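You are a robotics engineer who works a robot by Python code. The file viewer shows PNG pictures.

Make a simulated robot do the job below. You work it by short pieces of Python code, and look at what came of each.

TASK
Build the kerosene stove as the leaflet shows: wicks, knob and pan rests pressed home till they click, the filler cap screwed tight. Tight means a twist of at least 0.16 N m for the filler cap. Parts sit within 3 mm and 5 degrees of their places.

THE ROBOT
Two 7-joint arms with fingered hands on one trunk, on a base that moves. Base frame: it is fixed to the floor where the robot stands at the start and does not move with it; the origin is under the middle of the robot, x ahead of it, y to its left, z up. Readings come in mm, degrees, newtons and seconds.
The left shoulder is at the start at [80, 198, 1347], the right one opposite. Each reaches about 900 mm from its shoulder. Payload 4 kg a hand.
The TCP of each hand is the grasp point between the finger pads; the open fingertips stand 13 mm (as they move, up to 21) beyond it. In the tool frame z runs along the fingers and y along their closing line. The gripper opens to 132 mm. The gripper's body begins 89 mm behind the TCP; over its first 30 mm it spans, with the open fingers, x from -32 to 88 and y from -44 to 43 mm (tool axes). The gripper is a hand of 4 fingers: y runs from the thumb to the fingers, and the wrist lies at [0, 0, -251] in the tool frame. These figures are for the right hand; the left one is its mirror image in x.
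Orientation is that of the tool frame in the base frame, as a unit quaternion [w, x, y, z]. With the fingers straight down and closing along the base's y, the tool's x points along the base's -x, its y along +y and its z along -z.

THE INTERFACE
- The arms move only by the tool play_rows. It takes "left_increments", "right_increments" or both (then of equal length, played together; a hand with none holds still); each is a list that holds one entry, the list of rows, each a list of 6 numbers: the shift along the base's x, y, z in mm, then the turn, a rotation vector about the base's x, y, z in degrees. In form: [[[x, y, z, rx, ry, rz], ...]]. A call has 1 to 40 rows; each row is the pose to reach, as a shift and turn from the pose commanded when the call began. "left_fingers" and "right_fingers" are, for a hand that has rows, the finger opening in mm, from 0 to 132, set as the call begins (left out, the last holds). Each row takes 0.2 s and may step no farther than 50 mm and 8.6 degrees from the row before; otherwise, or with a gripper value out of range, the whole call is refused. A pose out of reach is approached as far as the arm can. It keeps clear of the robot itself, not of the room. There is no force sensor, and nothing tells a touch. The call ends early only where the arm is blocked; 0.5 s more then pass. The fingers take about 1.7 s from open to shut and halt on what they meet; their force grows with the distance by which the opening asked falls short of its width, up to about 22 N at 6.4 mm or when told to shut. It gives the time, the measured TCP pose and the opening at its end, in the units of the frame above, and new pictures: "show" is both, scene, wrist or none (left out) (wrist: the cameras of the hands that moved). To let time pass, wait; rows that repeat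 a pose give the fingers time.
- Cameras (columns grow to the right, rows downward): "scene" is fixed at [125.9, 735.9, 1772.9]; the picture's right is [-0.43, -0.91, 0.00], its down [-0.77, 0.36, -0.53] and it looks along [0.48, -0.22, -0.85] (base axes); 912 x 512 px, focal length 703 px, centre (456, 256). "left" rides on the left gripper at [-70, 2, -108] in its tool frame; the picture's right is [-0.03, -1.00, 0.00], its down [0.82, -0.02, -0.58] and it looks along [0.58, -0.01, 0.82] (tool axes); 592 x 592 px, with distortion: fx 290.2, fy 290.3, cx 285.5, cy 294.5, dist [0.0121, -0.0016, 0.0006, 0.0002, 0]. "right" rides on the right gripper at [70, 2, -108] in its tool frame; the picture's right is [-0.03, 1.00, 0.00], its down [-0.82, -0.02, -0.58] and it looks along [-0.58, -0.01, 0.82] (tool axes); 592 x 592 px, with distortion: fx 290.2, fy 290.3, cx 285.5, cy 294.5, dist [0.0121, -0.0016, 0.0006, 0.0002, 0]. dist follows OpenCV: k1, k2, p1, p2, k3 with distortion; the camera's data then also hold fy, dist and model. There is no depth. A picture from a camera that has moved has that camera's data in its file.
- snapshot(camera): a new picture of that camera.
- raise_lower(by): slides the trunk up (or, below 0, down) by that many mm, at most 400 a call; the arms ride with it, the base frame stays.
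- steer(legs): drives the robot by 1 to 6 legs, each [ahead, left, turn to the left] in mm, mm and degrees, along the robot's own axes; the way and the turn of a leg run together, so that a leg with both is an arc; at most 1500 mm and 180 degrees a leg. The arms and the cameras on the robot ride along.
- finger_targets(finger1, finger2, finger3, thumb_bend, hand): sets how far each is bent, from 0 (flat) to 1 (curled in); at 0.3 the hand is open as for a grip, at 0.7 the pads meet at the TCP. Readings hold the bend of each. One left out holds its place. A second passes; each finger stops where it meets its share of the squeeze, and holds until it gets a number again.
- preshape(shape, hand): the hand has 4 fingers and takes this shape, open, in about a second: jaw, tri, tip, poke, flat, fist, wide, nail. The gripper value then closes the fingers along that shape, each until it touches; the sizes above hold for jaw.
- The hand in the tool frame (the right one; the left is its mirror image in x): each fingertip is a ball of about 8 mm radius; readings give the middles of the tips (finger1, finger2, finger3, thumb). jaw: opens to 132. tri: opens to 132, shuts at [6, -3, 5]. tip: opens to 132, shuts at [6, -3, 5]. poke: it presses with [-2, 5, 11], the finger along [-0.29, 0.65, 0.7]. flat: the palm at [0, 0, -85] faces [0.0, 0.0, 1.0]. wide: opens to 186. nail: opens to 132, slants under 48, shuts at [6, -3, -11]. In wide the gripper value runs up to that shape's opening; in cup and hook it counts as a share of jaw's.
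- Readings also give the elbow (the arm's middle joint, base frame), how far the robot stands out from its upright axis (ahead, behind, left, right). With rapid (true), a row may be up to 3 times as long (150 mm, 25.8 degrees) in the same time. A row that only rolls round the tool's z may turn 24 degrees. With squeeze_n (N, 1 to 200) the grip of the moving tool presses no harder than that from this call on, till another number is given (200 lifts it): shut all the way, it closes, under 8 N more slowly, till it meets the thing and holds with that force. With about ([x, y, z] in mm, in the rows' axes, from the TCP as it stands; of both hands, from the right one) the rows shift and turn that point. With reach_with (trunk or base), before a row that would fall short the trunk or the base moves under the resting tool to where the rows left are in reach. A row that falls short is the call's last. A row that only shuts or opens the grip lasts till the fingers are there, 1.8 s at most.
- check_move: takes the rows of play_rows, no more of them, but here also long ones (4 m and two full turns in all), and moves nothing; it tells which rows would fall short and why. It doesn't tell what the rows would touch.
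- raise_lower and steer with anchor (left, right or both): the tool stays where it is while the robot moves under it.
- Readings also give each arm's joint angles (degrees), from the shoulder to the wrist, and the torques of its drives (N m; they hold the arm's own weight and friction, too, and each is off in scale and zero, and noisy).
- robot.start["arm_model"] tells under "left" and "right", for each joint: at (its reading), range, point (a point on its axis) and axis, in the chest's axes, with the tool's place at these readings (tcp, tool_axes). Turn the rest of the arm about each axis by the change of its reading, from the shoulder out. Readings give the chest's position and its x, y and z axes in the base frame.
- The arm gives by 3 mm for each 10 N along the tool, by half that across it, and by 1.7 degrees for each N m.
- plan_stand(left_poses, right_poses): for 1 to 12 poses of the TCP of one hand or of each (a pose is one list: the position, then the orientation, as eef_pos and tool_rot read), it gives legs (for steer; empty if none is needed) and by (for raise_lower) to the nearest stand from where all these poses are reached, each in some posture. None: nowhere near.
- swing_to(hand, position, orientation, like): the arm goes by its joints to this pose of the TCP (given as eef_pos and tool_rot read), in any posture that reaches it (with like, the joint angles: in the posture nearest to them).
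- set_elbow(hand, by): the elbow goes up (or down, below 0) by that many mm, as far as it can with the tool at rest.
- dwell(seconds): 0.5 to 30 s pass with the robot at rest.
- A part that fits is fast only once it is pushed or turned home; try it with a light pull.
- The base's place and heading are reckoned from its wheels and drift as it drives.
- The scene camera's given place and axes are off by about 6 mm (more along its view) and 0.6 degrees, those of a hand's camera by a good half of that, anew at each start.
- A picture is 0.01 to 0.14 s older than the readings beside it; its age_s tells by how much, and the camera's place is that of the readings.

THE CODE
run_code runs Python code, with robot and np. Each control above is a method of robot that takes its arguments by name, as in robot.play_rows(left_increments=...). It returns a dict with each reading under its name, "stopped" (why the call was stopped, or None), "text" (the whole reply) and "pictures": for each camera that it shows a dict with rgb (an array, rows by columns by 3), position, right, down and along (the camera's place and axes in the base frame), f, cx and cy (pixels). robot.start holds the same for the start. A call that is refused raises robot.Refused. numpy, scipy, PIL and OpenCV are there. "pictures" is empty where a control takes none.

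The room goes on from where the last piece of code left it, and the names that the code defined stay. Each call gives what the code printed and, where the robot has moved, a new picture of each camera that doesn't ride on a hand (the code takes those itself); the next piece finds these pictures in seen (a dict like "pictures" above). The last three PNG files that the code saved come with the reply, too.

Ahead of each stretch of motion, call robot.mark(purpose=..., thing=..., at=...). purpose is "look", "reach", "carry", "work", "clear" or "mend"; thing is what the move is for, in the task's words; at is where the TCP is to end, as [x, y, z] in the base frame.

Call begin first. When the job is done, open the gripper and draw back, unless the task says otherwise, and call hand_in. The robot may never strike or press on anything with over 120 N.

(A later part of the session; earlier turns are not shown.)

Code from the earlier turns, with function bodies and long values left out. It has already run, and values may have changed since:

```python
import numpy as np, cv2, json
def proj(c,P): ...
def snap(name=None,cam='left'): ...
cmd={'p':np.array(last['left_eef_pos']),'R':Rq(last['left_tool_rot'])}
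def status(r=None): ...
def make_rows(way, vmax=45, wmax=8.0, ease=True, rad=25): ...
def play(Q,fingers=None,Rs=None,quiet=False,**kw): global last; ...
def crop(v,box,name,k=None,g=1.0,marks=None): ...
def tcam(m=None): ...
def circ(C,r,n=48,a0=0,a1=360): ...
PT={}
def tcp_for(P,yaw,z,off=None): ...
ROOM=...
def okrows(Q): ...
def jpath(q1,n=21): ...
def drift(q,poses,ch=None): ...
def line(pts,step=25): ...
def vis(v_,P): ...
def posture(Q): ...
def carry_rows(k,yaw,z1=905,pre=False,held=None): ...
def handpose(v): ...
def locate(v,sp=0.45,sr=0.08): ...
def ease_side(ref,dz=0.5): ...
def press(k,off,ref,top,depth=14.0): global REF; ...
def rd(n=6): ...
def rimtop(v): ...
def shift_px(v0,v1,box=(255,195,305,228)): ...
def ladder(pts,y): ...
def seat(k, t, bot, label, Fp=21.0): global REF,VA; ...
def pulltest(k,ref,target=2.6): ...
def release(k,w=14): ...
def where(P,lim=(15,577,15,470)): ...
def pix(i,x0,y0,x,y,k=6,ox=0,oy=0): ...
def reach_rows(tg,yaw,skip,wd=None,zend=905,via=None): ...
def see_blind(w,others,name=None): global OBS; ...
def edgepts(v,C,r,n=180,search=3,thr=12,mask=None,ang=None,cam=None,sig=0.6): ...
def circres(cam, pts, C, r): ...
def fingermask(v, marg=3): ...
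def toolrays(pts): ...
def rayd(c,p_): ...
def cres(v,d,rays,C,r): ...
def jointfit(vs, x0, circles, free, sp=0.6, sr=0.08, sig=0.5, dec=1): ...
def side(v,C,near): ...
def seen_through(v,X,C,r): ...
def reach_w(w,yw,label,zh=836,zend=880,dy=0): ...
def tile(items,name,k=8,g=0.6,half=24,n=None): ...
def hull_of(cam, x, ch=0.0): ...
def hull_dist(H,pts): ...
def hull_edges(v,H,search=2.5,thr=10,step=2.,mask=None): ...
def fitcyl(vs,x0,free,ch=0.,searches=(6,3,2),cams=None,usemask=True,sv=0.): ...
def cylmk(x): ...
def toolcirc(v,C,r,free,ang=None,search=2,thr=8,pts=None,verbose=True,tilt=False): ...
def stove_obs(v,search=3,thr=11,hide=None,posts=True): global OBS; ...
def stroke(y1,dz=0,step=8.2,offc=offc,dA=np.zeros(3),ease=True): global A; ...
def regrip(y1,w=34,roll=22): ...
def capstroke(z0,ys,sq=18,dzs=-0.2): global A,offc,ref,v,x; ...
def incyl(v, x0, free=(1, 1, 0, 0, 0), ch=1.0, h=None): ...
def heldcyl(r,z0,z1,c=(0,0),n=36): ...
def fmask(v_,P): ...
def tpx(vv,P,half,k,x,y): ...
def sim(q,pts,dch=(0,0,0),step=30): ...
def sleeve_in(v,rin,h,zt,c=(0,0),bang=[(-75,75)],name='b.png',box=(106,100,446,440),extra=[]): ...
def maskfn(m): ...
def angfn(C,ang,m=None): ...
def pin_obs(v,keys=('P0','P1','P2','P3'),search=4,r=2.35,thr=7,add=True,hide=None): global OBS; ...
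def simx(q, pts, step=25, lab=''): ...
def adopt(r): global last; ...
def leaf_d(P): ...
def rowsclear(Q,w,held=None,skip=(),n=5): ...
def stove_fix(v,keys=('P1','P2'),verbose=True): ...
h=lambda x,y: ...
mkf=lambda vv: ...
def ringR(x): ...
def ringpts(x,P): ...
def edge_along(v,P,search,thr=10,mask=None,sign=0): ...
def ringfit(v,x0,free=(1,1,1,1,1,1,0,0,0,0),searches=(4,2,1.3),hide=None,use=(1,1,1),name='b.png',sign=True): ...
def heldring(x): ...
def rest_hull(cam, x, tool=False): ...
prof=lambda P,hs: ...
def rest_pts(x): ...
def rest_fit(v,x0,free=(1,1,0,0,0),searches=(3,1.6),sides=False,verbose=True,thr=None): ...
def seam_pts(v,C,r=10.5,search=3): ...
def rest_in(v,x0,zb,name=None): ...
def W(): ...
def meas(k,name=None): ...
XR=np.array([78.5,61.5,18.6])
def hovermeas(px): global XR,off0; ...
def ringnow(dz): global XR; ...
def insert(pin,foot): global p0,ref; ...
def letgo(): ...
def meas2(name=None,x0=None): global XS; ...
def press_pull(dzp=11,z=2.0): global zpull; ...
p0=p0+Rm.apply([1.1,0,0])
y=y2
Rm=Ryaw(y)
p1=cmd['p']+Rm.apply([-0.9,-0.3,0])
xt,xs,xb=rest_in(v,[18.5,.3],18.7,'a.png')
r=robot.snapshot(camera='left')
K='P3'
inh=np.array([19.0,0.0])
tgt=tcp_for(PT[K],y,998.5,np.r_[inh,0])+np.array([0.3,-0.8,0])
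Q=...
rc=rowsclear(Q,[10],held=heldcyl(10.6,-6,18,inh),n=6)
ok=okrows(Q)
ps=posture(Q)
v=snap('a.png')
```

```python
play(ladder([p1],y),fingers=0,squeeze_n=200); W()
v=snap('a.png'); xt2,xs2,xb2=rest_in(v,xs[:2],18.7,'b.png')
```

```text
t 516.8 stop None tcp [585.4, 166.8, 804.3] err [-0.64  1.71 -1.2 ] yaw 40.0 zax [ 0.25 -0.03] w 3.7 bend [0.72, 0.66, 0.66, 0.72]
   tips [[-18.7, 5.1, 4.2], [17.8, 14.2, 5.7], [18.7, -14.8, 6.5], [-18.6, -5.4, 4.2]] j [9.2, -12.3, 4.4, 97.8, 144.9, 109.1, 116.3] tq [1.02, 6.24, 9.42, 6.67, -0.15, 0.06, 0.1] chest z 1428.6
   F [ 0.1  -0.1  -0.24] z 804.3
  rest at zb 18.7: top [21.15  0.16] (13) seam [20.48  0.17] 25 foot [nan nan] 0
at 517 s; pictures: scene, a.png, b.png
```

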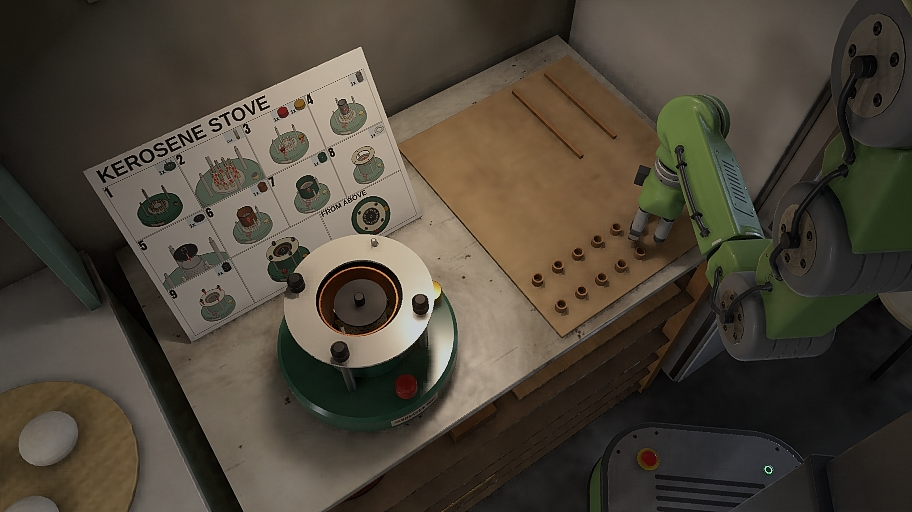

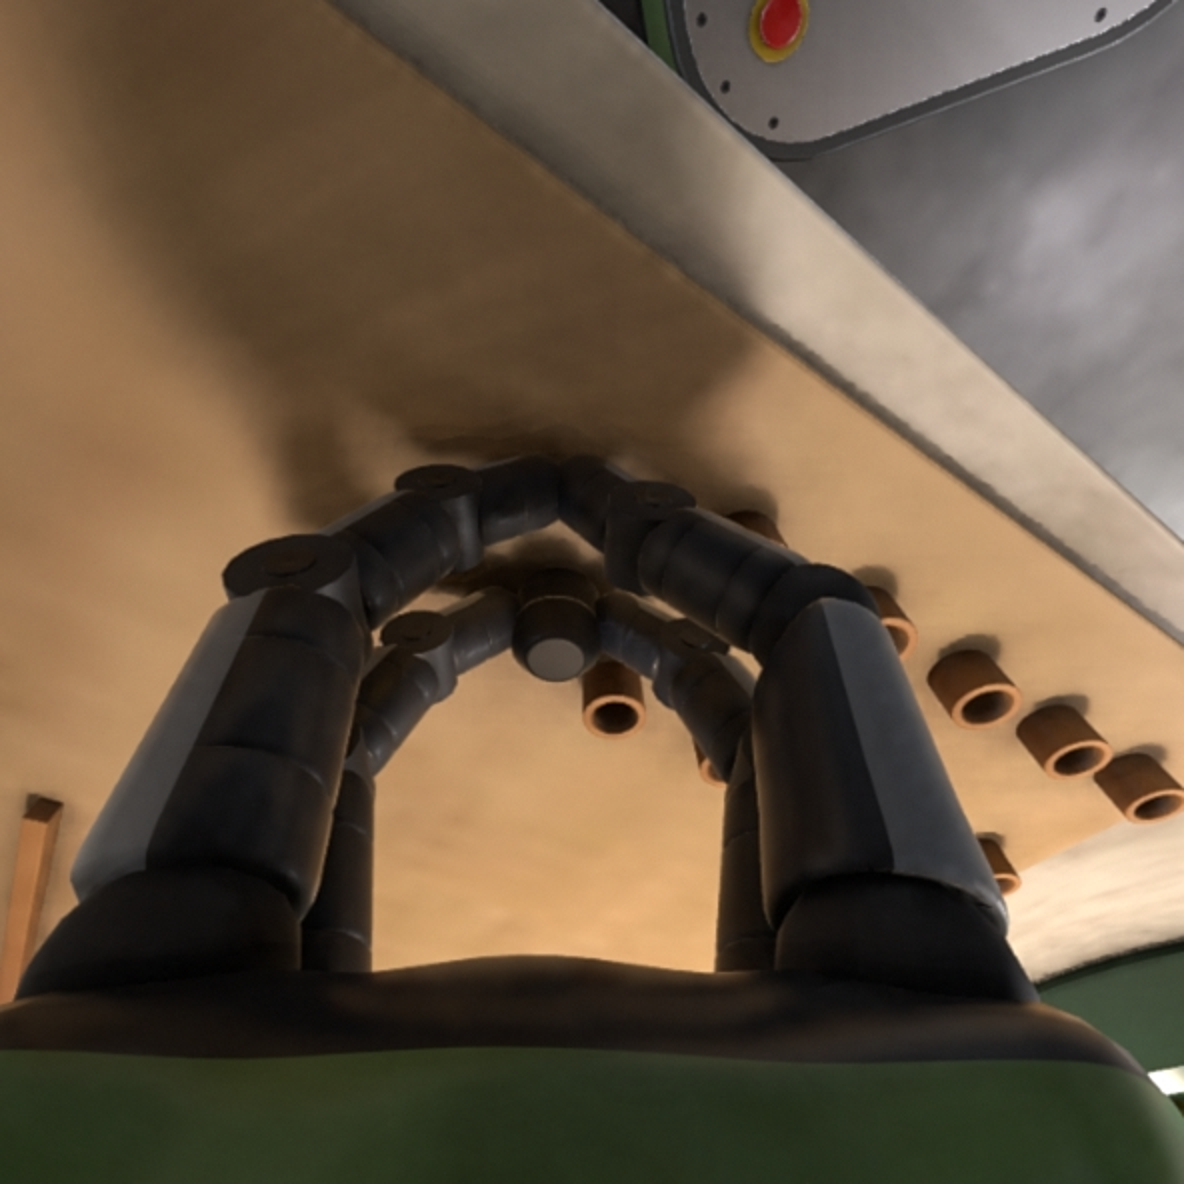

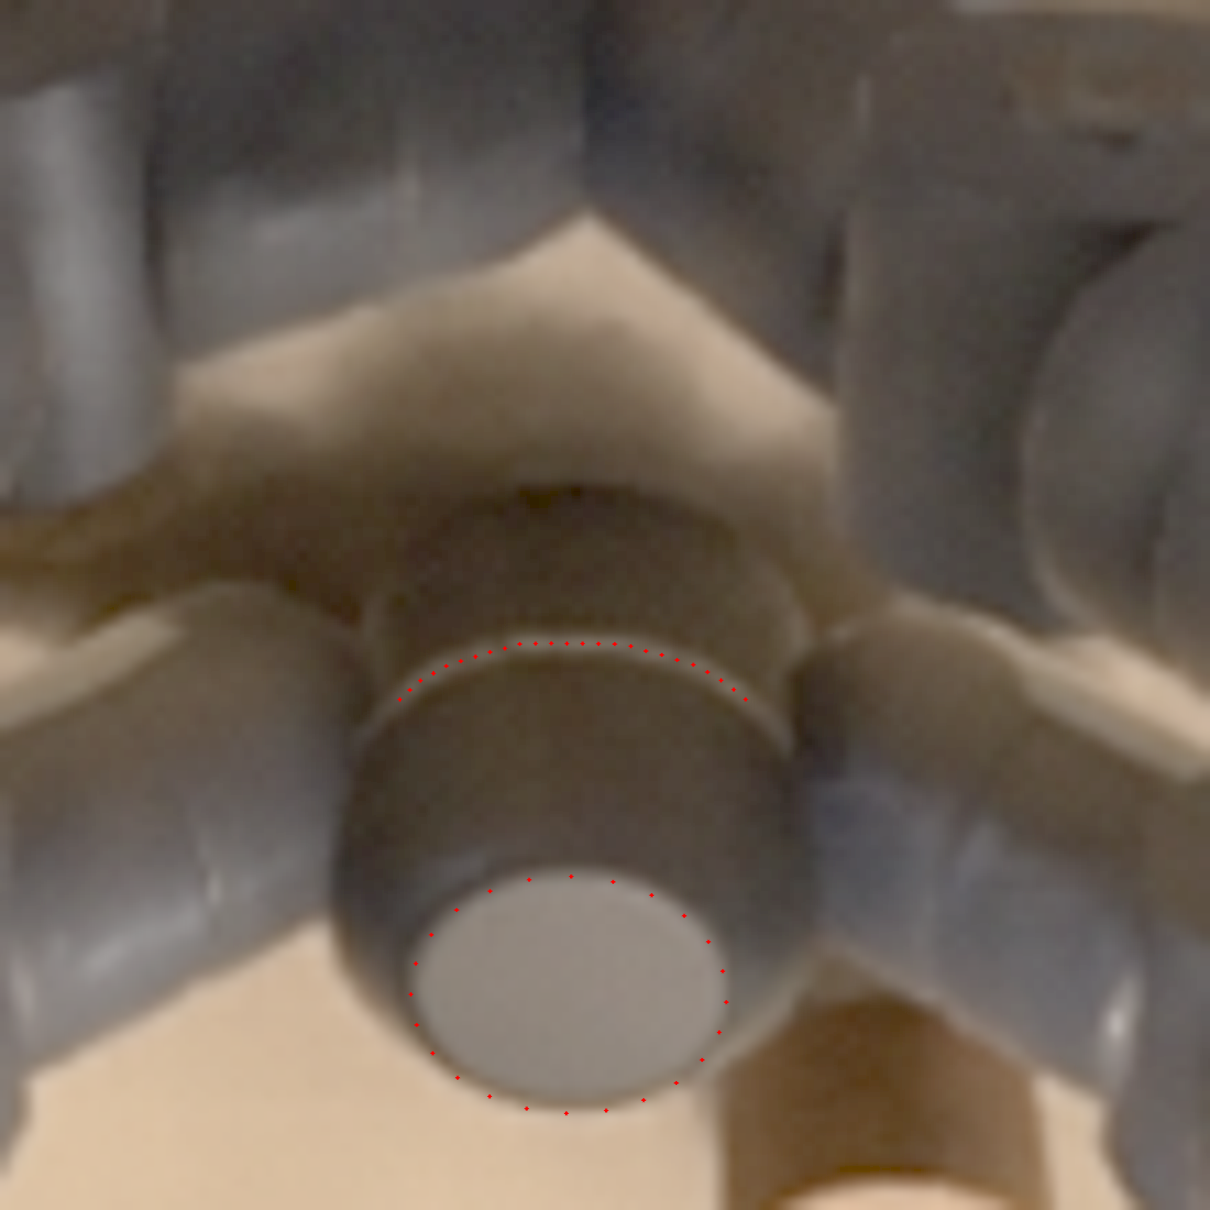

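```python
inh=np.array([19.6,0.15]); zb=17.6
tgt=tcp_for(PT[K],y,998,np.r_[inh,0])+np.array([0.3,-0.8,0]); print(tgt)
Q=np.vstack([ladder([cmd['p']+[0,0,6]],y),make_rows([(cmd['p']+[0,0,50],y),((640,270,905),y),((655,430,975),y),((653,540,998),y),(tgt,y)],vmax=46,rad=50)])
assert okrows(Q)=='ok'
robot.mark(purpose='carry',thing='pan rest',at=[round(tgt[0]),round(tgt[1]),960])
play(Q)
v=v_h=snap('a.png')
xt,xs,xb=rest_in(v,inh,zb,'b.png')
```

```text
[649.75 595.75 998.  ]
t 520.7 stop None tcp [649.9, 595.8, 996.1] err [ 0.15  0.05 -1.9 ] yaw 40.0 zax [ 0.15 -0.07] w 3.8 bend [0.72, 0.66, 0.66, 0.72]
   tips [[-18.7, 5.1, 4.2], [17.8, 14.2, 5.7], [18.7, -14.8, 6.5], [-18.6, -5.4, 4.2]] j [75.6, 9.2, 32.6, 71.4, 119.1, 149.0, 24.0] tq [0.72, 16.79, 15.92, 6.75, -0.18, 0.13, 0.12] chest z 1429.1
  rest at zb 17.6: top [20.62  0.74] (13) seam [20.12  0.52] 25 foot [20.48  0.52] 60
at 521 s; pictures: scene, a.png, b.png
```

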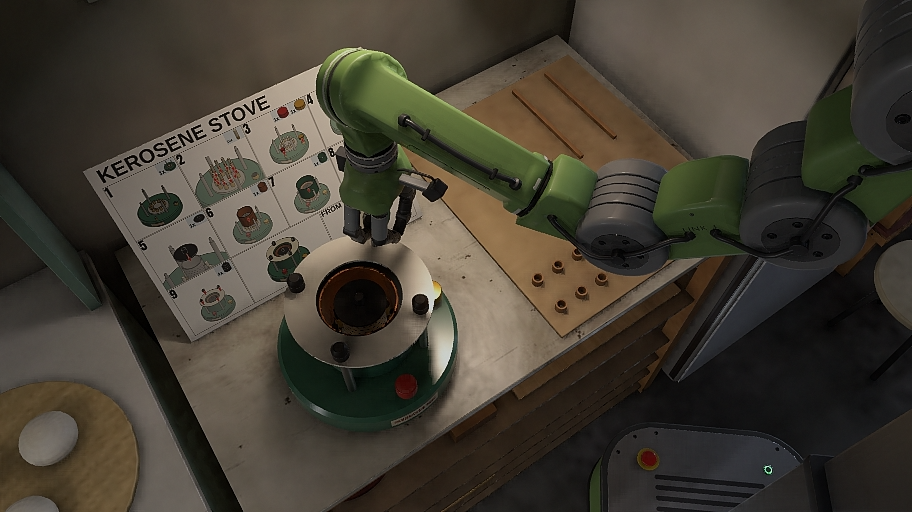

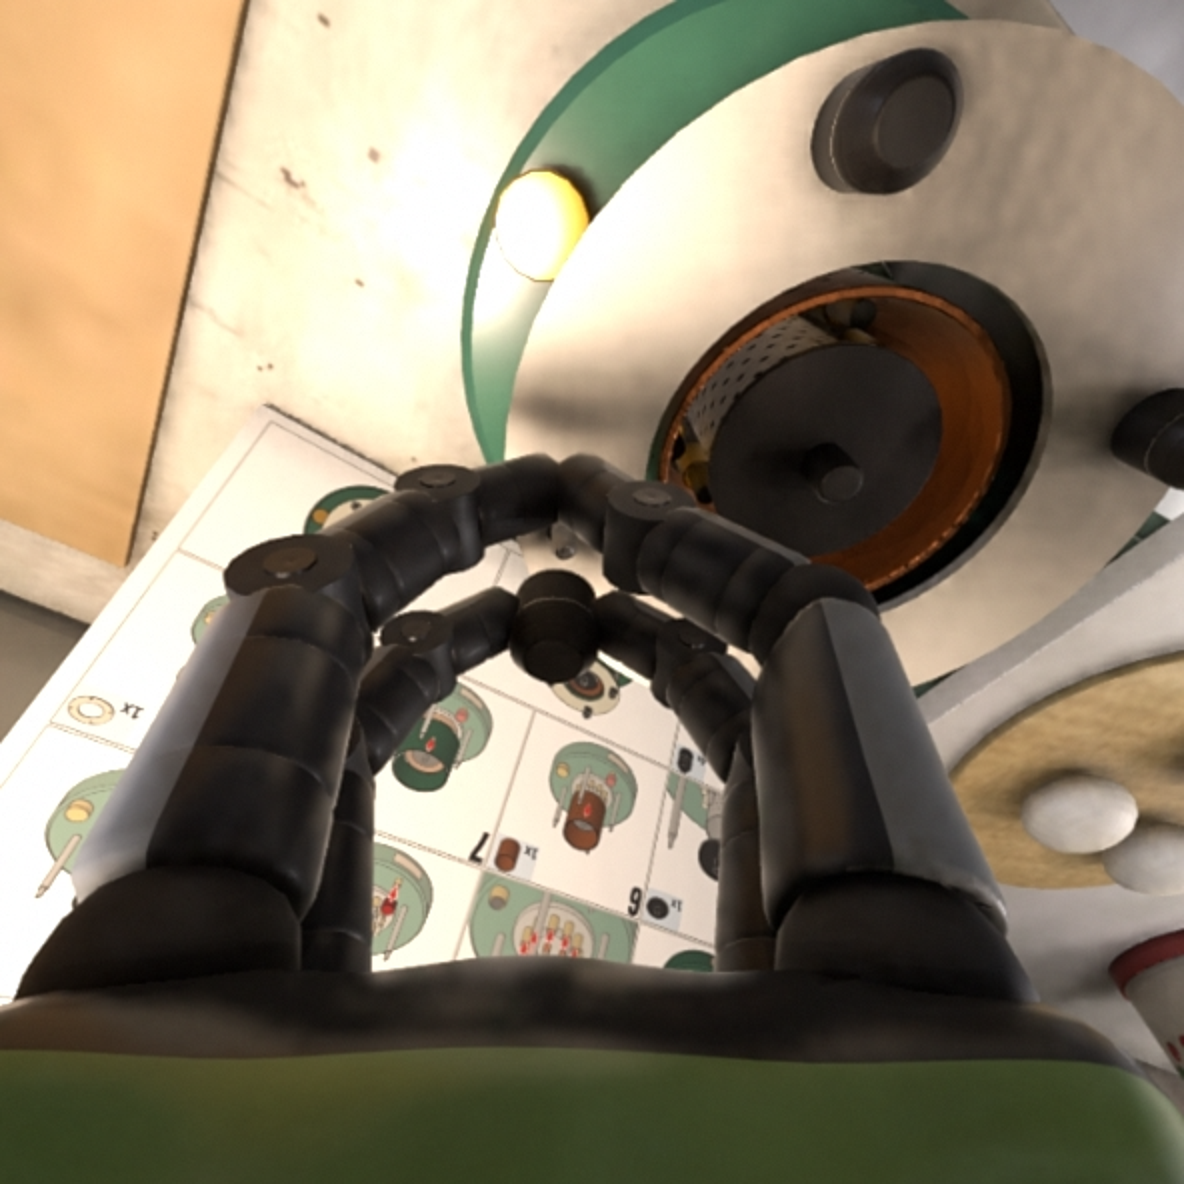

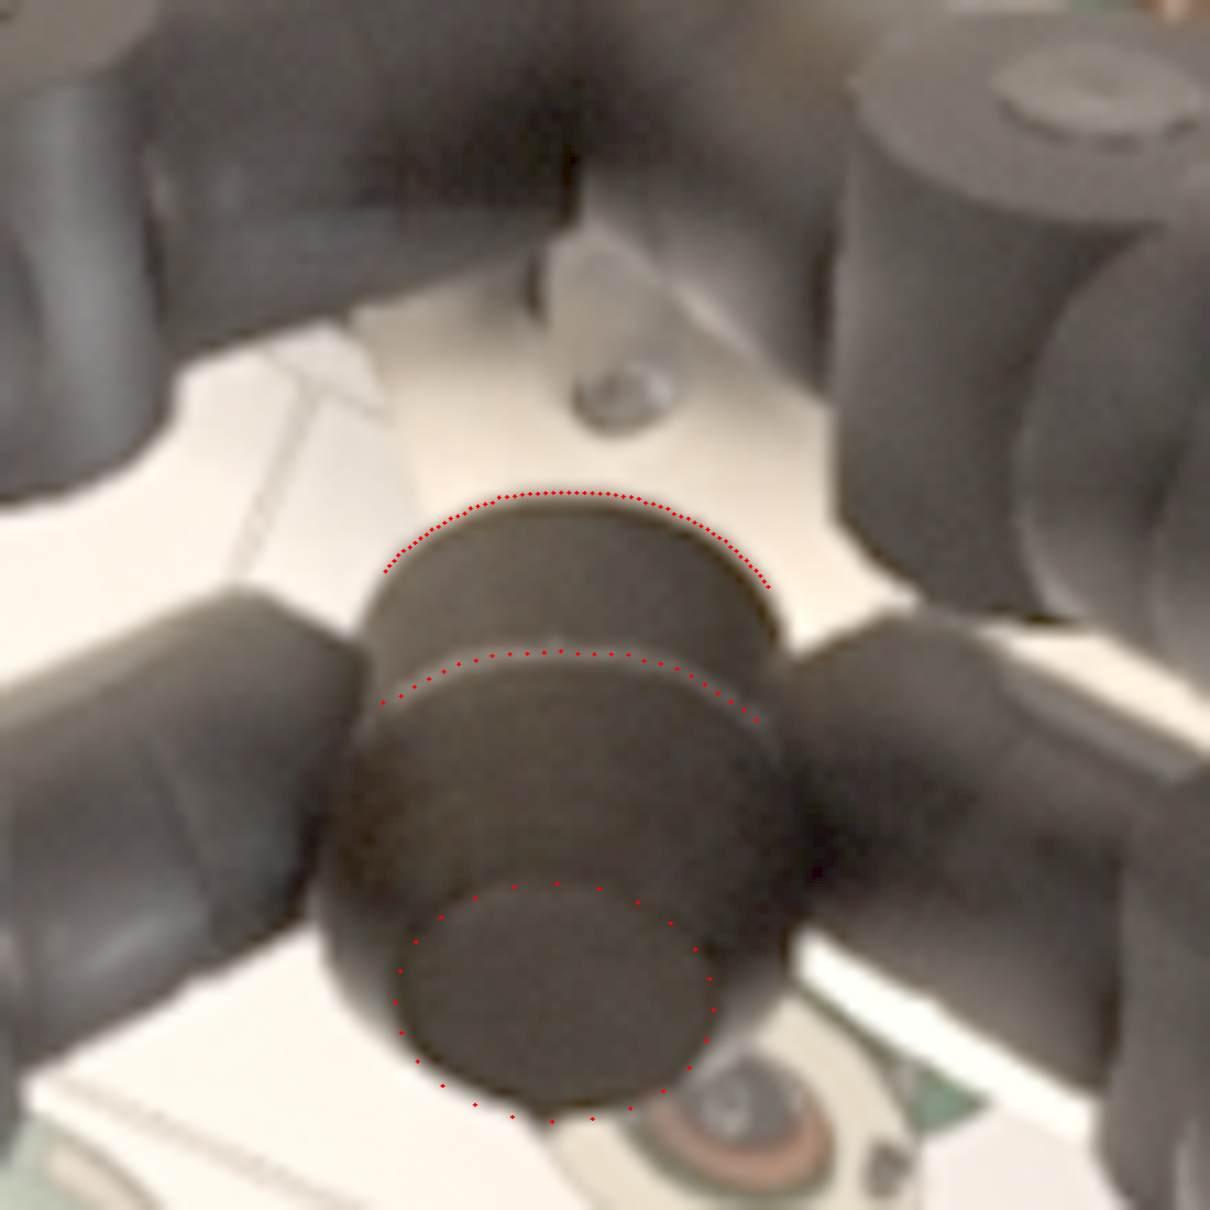

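```python
pin=hovermeas((281.5,275.6)); zb=17.0
crop(v,(262,255,302,290),'a.png',g=.8,marks=[proj(tcam(),circ(pin,2.35,16)),proj(tcam(),circ(pin+[0,0,2.5],4,24))])
crop(v,(226,0,592,366),'b.png',g=.8,marks=[proj(tcam(),circ(XR,99.9,120)),proj(tcam(),circ(XR,57.8,90))])
```

```text
[ -0.89 -82.97  53.98   0.     0.     0.    99.9   57.8    4.77  85.  ] n [96, 149, 0, 0] med [0.14, 0.09]
map: centre [ -1.73 -84.29  53.69] pin [18.39 -1.78 42.53] pin by ring+map [19.23 -0.45 42.82]
fitcirc [281.2  276.53]
direct [19.78 -1.25 42.41]
at 521 s; pictures: a.png, b.png
```

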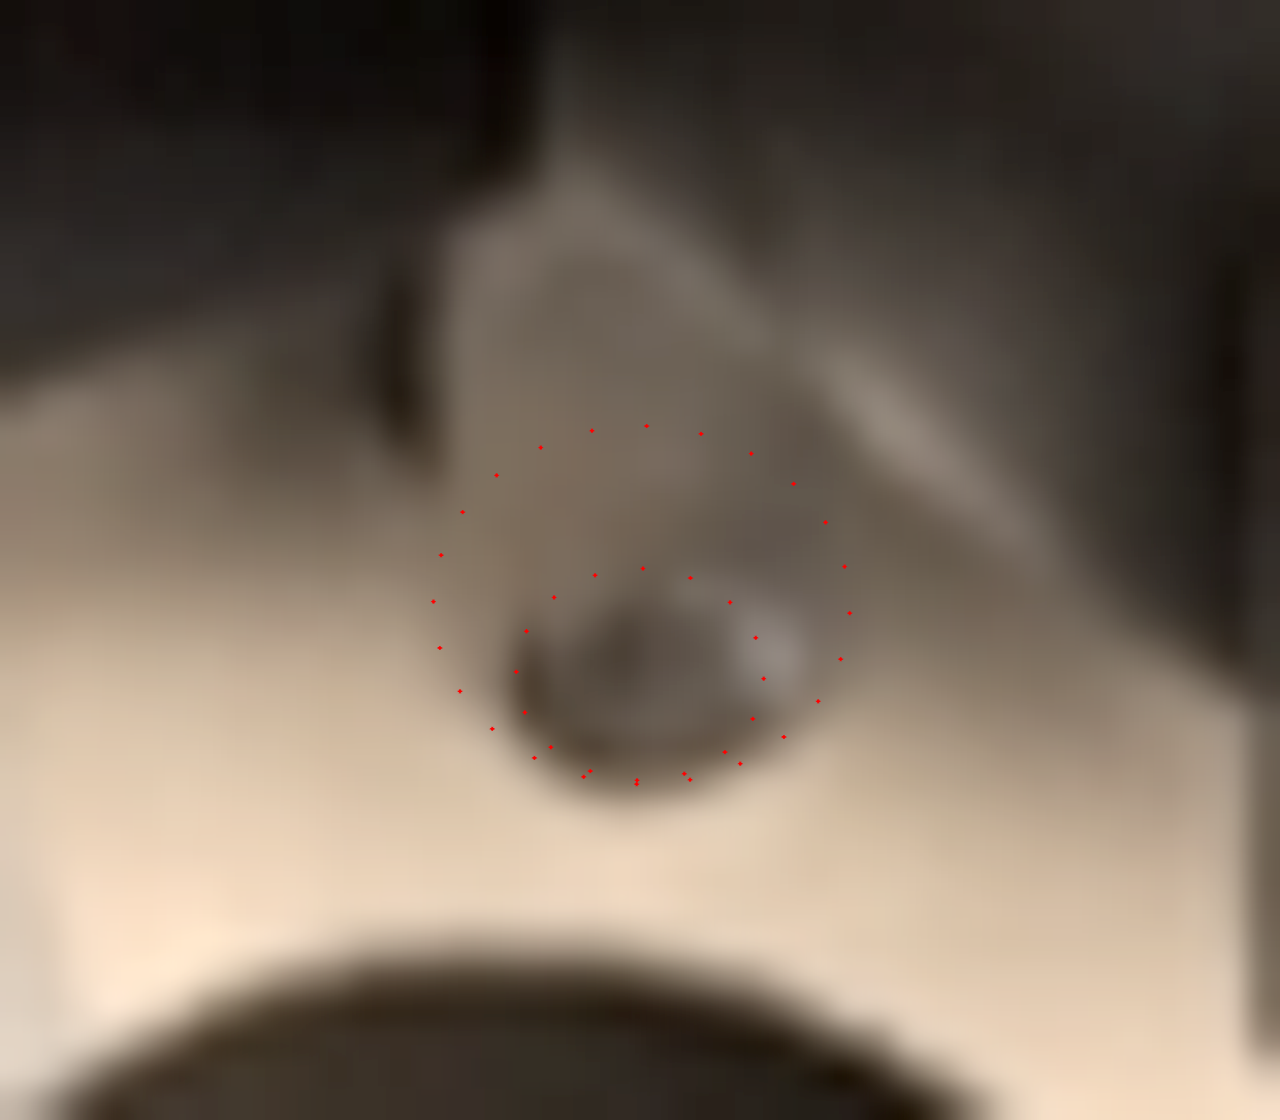

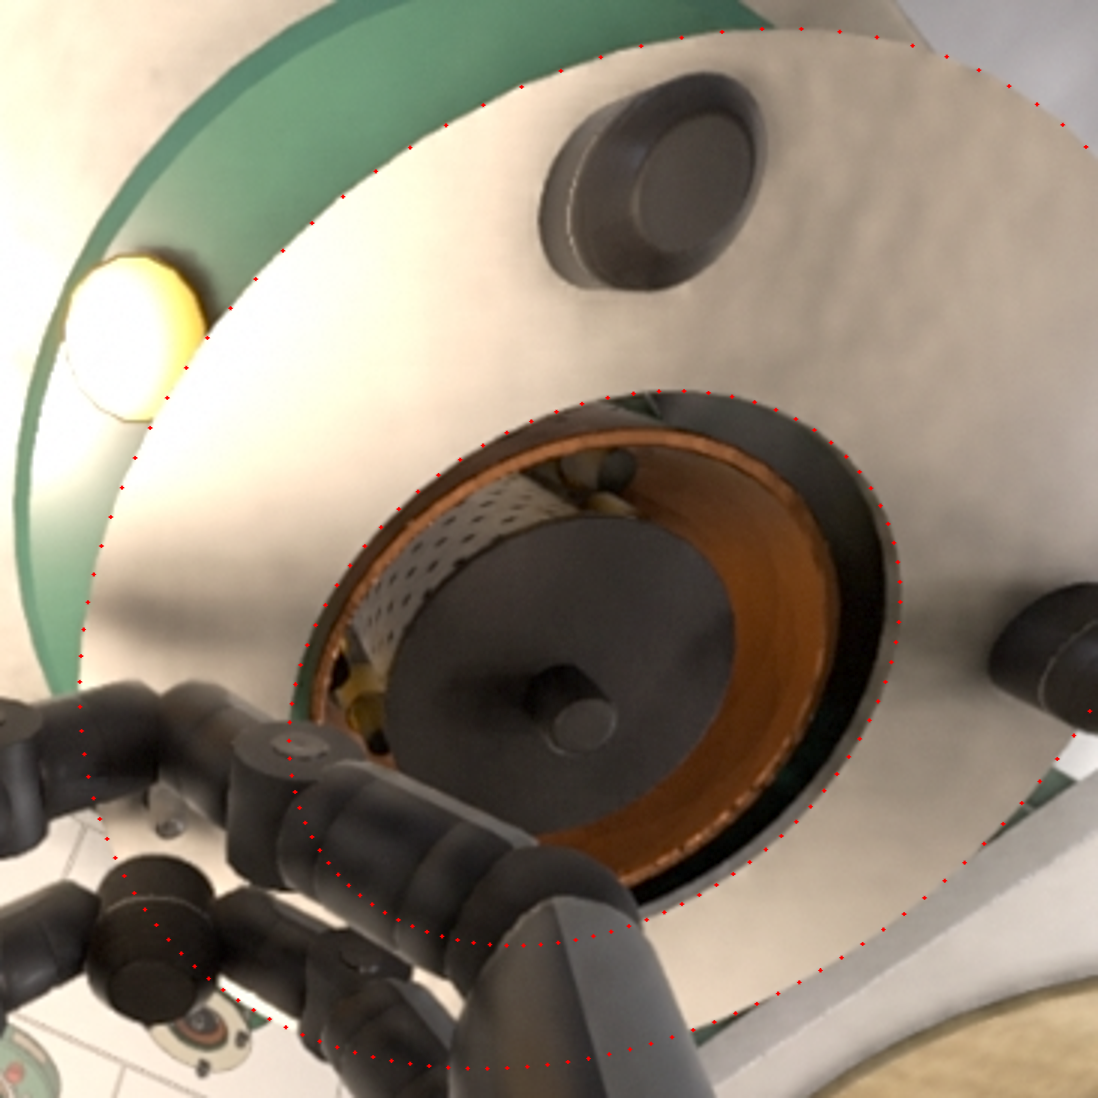

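```python
pin[0]+=0.3; off0=pin-XR
okk=insert(pin,np.array([19.6,0.52])); print(okk); meas2('b.png')
```

```text
t 521.6 stop None tcp [648.2, 598.7, 974.4] err [-0.78  1.28 -0.79] yaw 40.0 zax [ 0.08 -0.22] w 3.8 bend [0.72, 0.66, 0.66, 0.72]
   tips [[-18.7, 5.1, 4.2], [17.8, 14.2, 5.7], [18.7, -14.8, 6.5], [-18.6, -5.4, 4.2]] j [76.0, 10.6, 27.6, 72.3, 123.9, 143.2, 28.4] tq [0.87, 17.08, 15.73, 7.0, -0.09, 0.02, 0.18] chest z 1429.1
pin [20.31  1.11 19.93] err [0.71 0.59]
   F [0.65 0.1  0.5 ] z 967.2
t 523.5 stop None tcp [648.8, 598.7, 962.0] err [-1.01  1.28 -0.19] yaw 40.0 zax [ 0.15 -0.07] w 3.8 bend [0.72, 0.66, 0.66, 0.72]
   tips [[-18.7, 5.1, 4.2], [17.8, 14.2, 5.7], [17.7, -13.8, 6.3], [-18.6, -5.4, 4.2]] j [75.9, 10.4, 27.2, 70.6, 127.3, 138.6, 31.8] tq [1.36, 18.65, 15.79, 6.38, -0.13, -0.3, 0.14] chest z 1429.1
   F [ 2.48 -0.41  2.07] z 962.0
pin [19.06  0.61  7.48]
True
   top [20.64  0.76] seam [20.27  0.63] zb~16.0 ring [ -1.91 -81.08  19.02   0.     0.     0.  ] pin foot [19.06  0.64 19.02] gap 3.06 [[17.8, 14.2, 5.7], [17.7, -13.8, 6.3]]
at 524 s; pictures: scene, b.png
```

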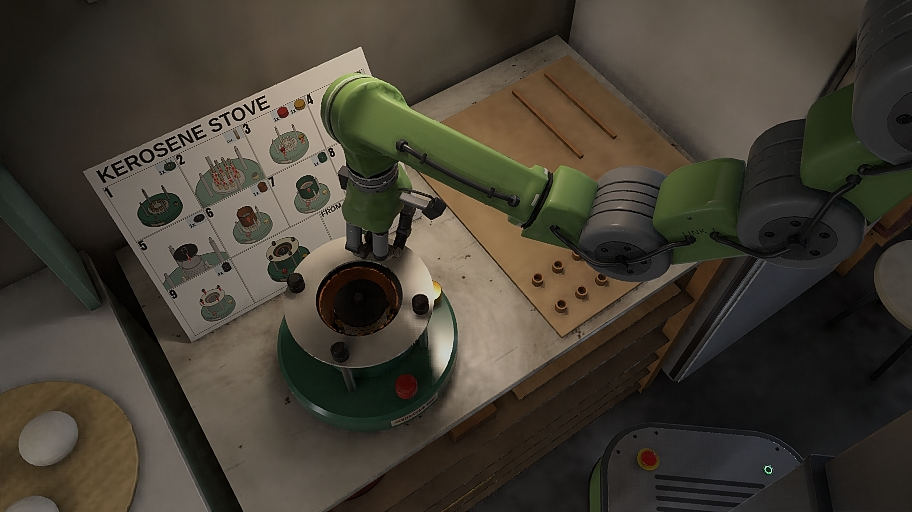

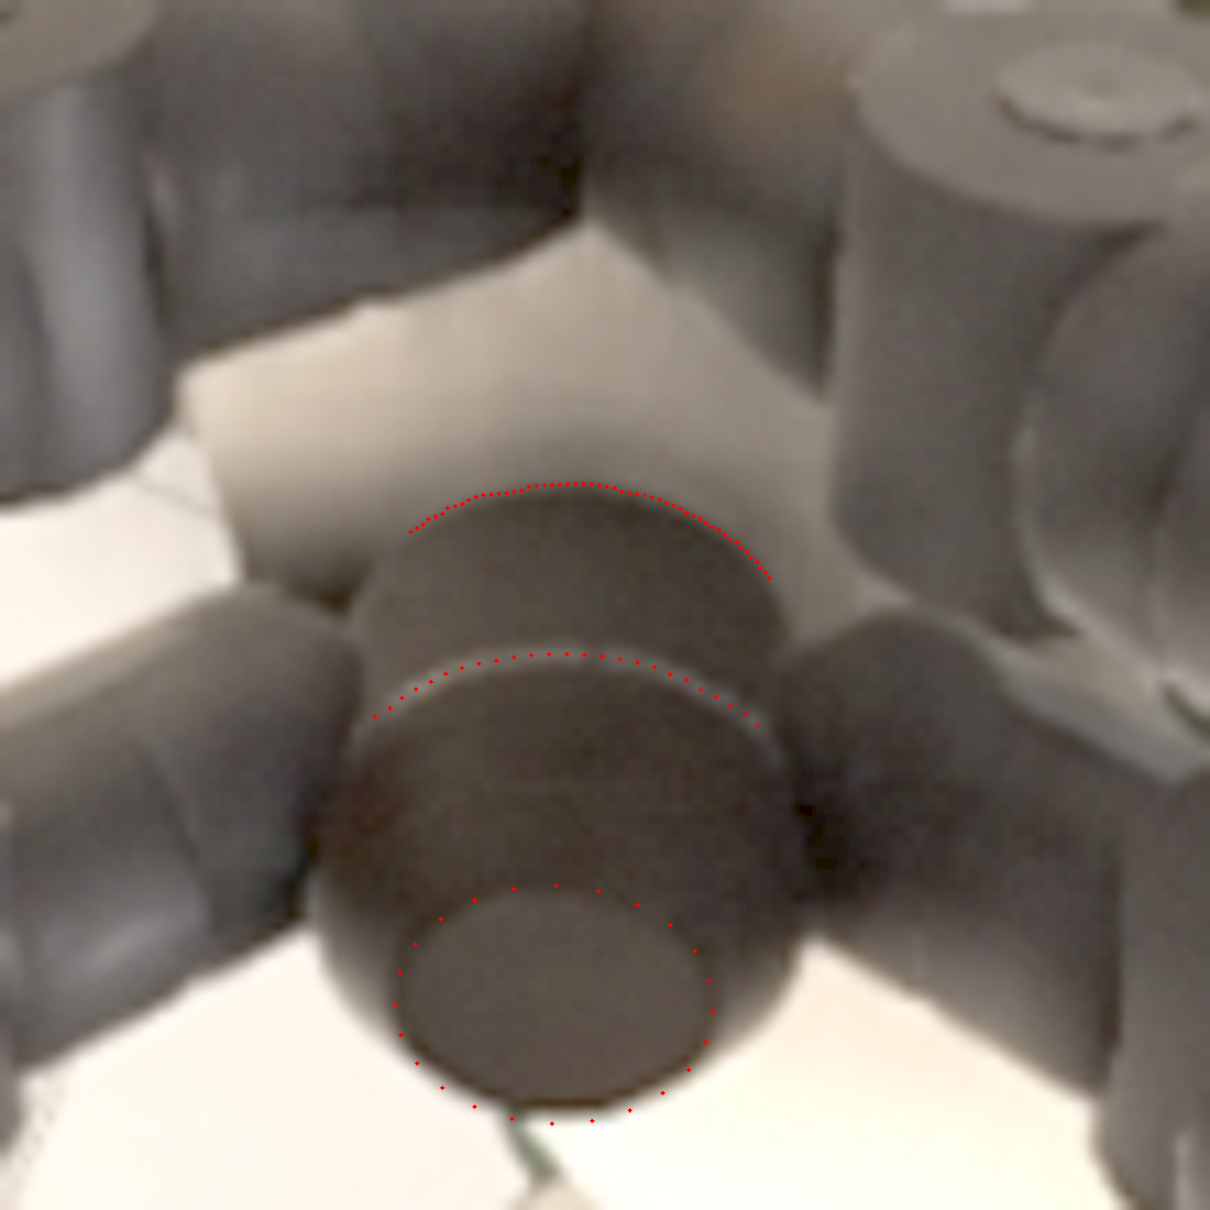

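```python
p0=p0+Rm.apply([-1.0,0,0])-[0,0,1.0]; XR[2]-=1
press_pull(11,2.2)
```

```text
F [ 2.53 -0.33 16.54] z 958.2
   top [21.29  0.61] seam [20.59  0.54] zb~16.2 ring [ -1.44 -81.6   16.07   0.     0.     0.  ] pin foot [19.54  0.11 16.07] gap -0.10 [[17.7, 14.6, 5.5], [17.4, -13.8, 4.6]]
   F [-1.13 -1.31  2.46] z 958.7
   top [20.89  0.63] seam [20.31  0.57] zb~16.8 ring [ -1.21 -81.35  16.42   0.     0.     0.  ] pin foot [19.76  0.36 16.42] gap -0.39 [[17.7, 14.6, 5.5], [17.4, -13.8, 4.6]]
   F [-1.87 -0.78 -0.6 ] z 959.0
   top [20.89  0.6 ] seam [20.33  0.54] zb~16.9 ring [ -1.1  -81.3   16.42   0.     0.     0.  ] pin foot [19.88  0.41 16.42] gap -0.50 [[17.7, 14.6, 5.5], [17.4, -13.8, 4.6]]
   F [-2.39 -0.53 -3.57] z 959.2
   top [20.71  0.6 ] seam [20.23  0.46] zb~17.2 ring [ -1.01 -81.37  16.72   0.     0.     0.  ] pin foot [19.97  0.34 16.72] gap -0.45 [[16.5, 14.7, 5.9], [17.9, -15.4, 5.4]]
z -0.6636363636363634
t 526.2 stop None tcp [647.9, 596.6, 959.2] err [-1.14 -0.18 -2.66] yaw 40.0 zax [-0.07 -0.15] w 3.6 bend [0.72, 0.66, 0.66, 0.72]
   tips [[-18.7, 5.1, 4.2], [16.5, 14.7, 5.9], [17.9, -15.4, 5.4], [-18.6, -5.4, 4.2]] j [75.9, 10.2, 27.1, 70.8, 127.4, 138.5, 31.9] tq [1.0, 18.5, 16.82, 7.39, -0.31, 0.19, 0.06] chest z 1428.0
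[648.2, 598.6, 967.2] [1.14, 18.0, 15.1, 7.0, -0.04, -0.02, 0.12]
[648.8, 598.7, 962.0] [1.36, 18.65, 15.79, 6.38, -0.13, -0.3, 0.14]
[648.8, 596.7, 958.2] [0.35, 10.14, 7.98, 2.79, -0.18, -0.22, 0.16]
[647.9, 596.7, 958.7] [1.88, 16.58, 14.19, 5.77, -0.44, -0.04, 0.11]
[647.9, 596.7, 959.0] [1.14, 16.72, 15.58, 6.73, -0.35, 0.1, 0.09]
[647.9, 596.6, 959.2] [1.0, 18.5, 16.82, 7.39, -0.31, 0.19, 0.06]
at 526 s; pictures: scene, a.png, b.png
```

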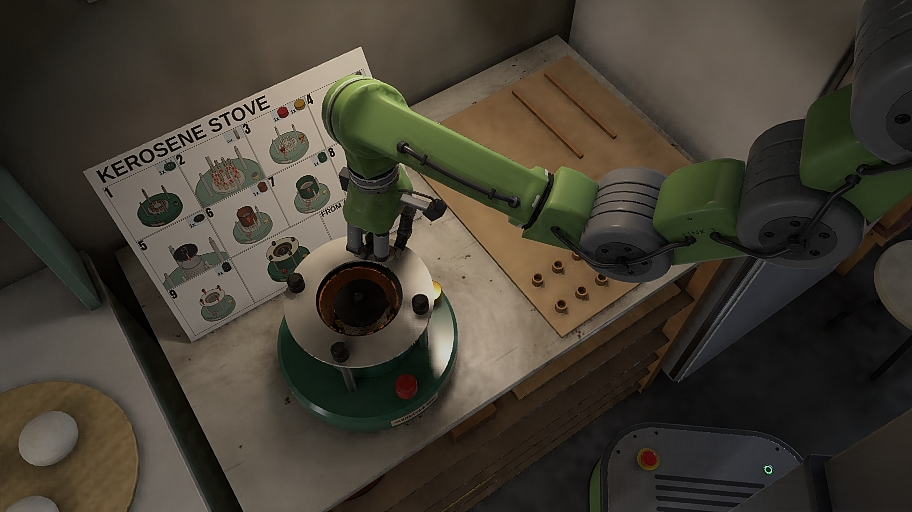

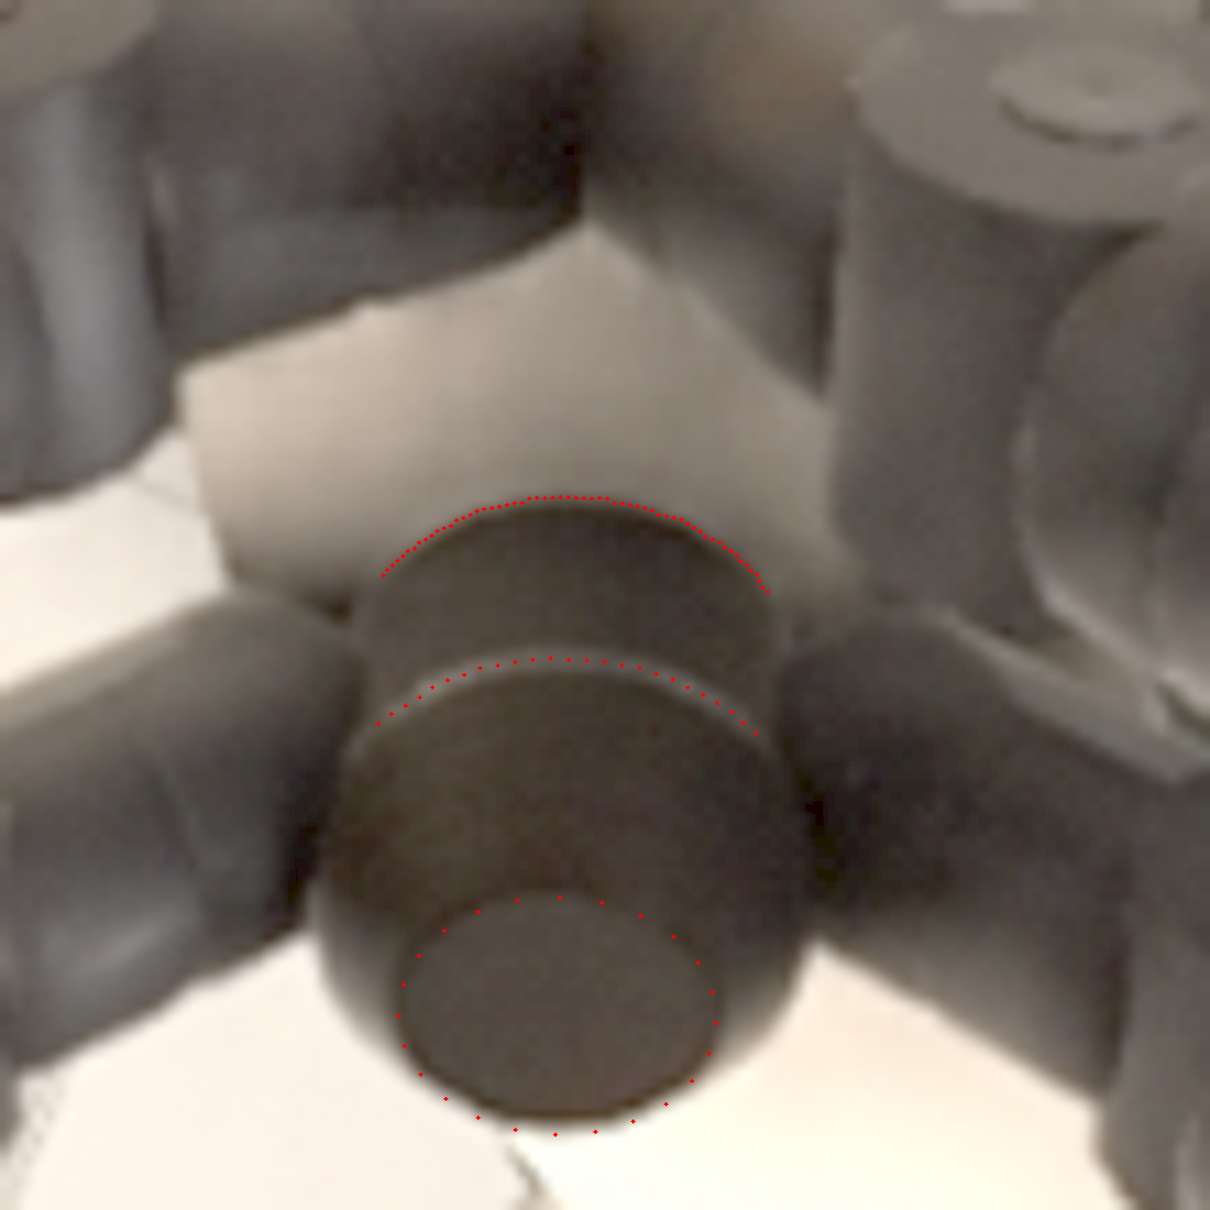

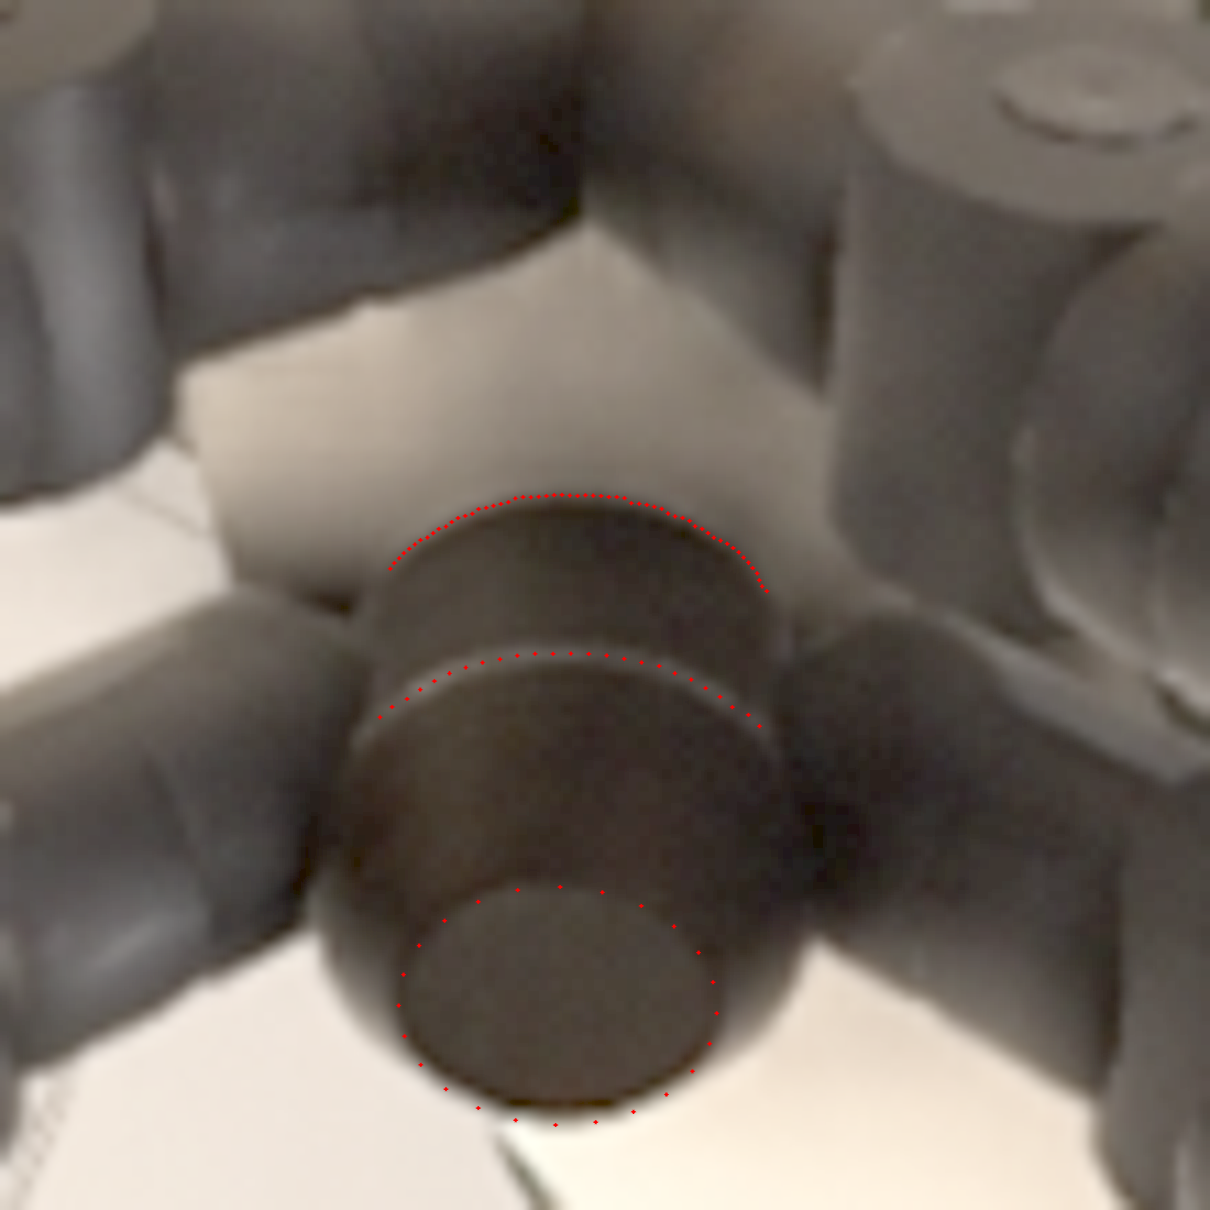

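```python
p0=p0+Rm.apply([0.85,0.15,0])
play(ladder([p0-[0,0,zpull]],y)); w=W(); meas2('b.png')
```

```text
t 526.6 stop None tcp [648.2, 596.8, 959.2] err [-1.59 -0.41 -2.66] yaw 40.0 zax [-0.18 -0.19] w 3.6 bend [0.72, 0.66, 0.66, 0.72]
   tips [[-18.7, 5.1, 4.2], [16.5, 14.7, 5.9], [17.9, -15.4, 5.4], [-18.6, -5.4, 4.2]] j [75.9, 10.3, 27.1, 70.7, 127.3, 138.6, 31.9] tq [1.45, 20.95, 17.73, 8.12, -0.11, -0.3, 0.17] chest z 1427.9
   F [ 2.15 -0.37 -3.14] z 959.2
   top [20.43  0.55] seam [20.05  0.45] zb~17.4 ring [ -1.02 -81.33  16.82   0.     0.     0.  ] pin foot [19.95  0.38 16.82] gap -0.57 [[16.5, 14.7, 5.9], [17.9, -15.4, 5.4]]
at 527 s; pictures: scene, b.png
```

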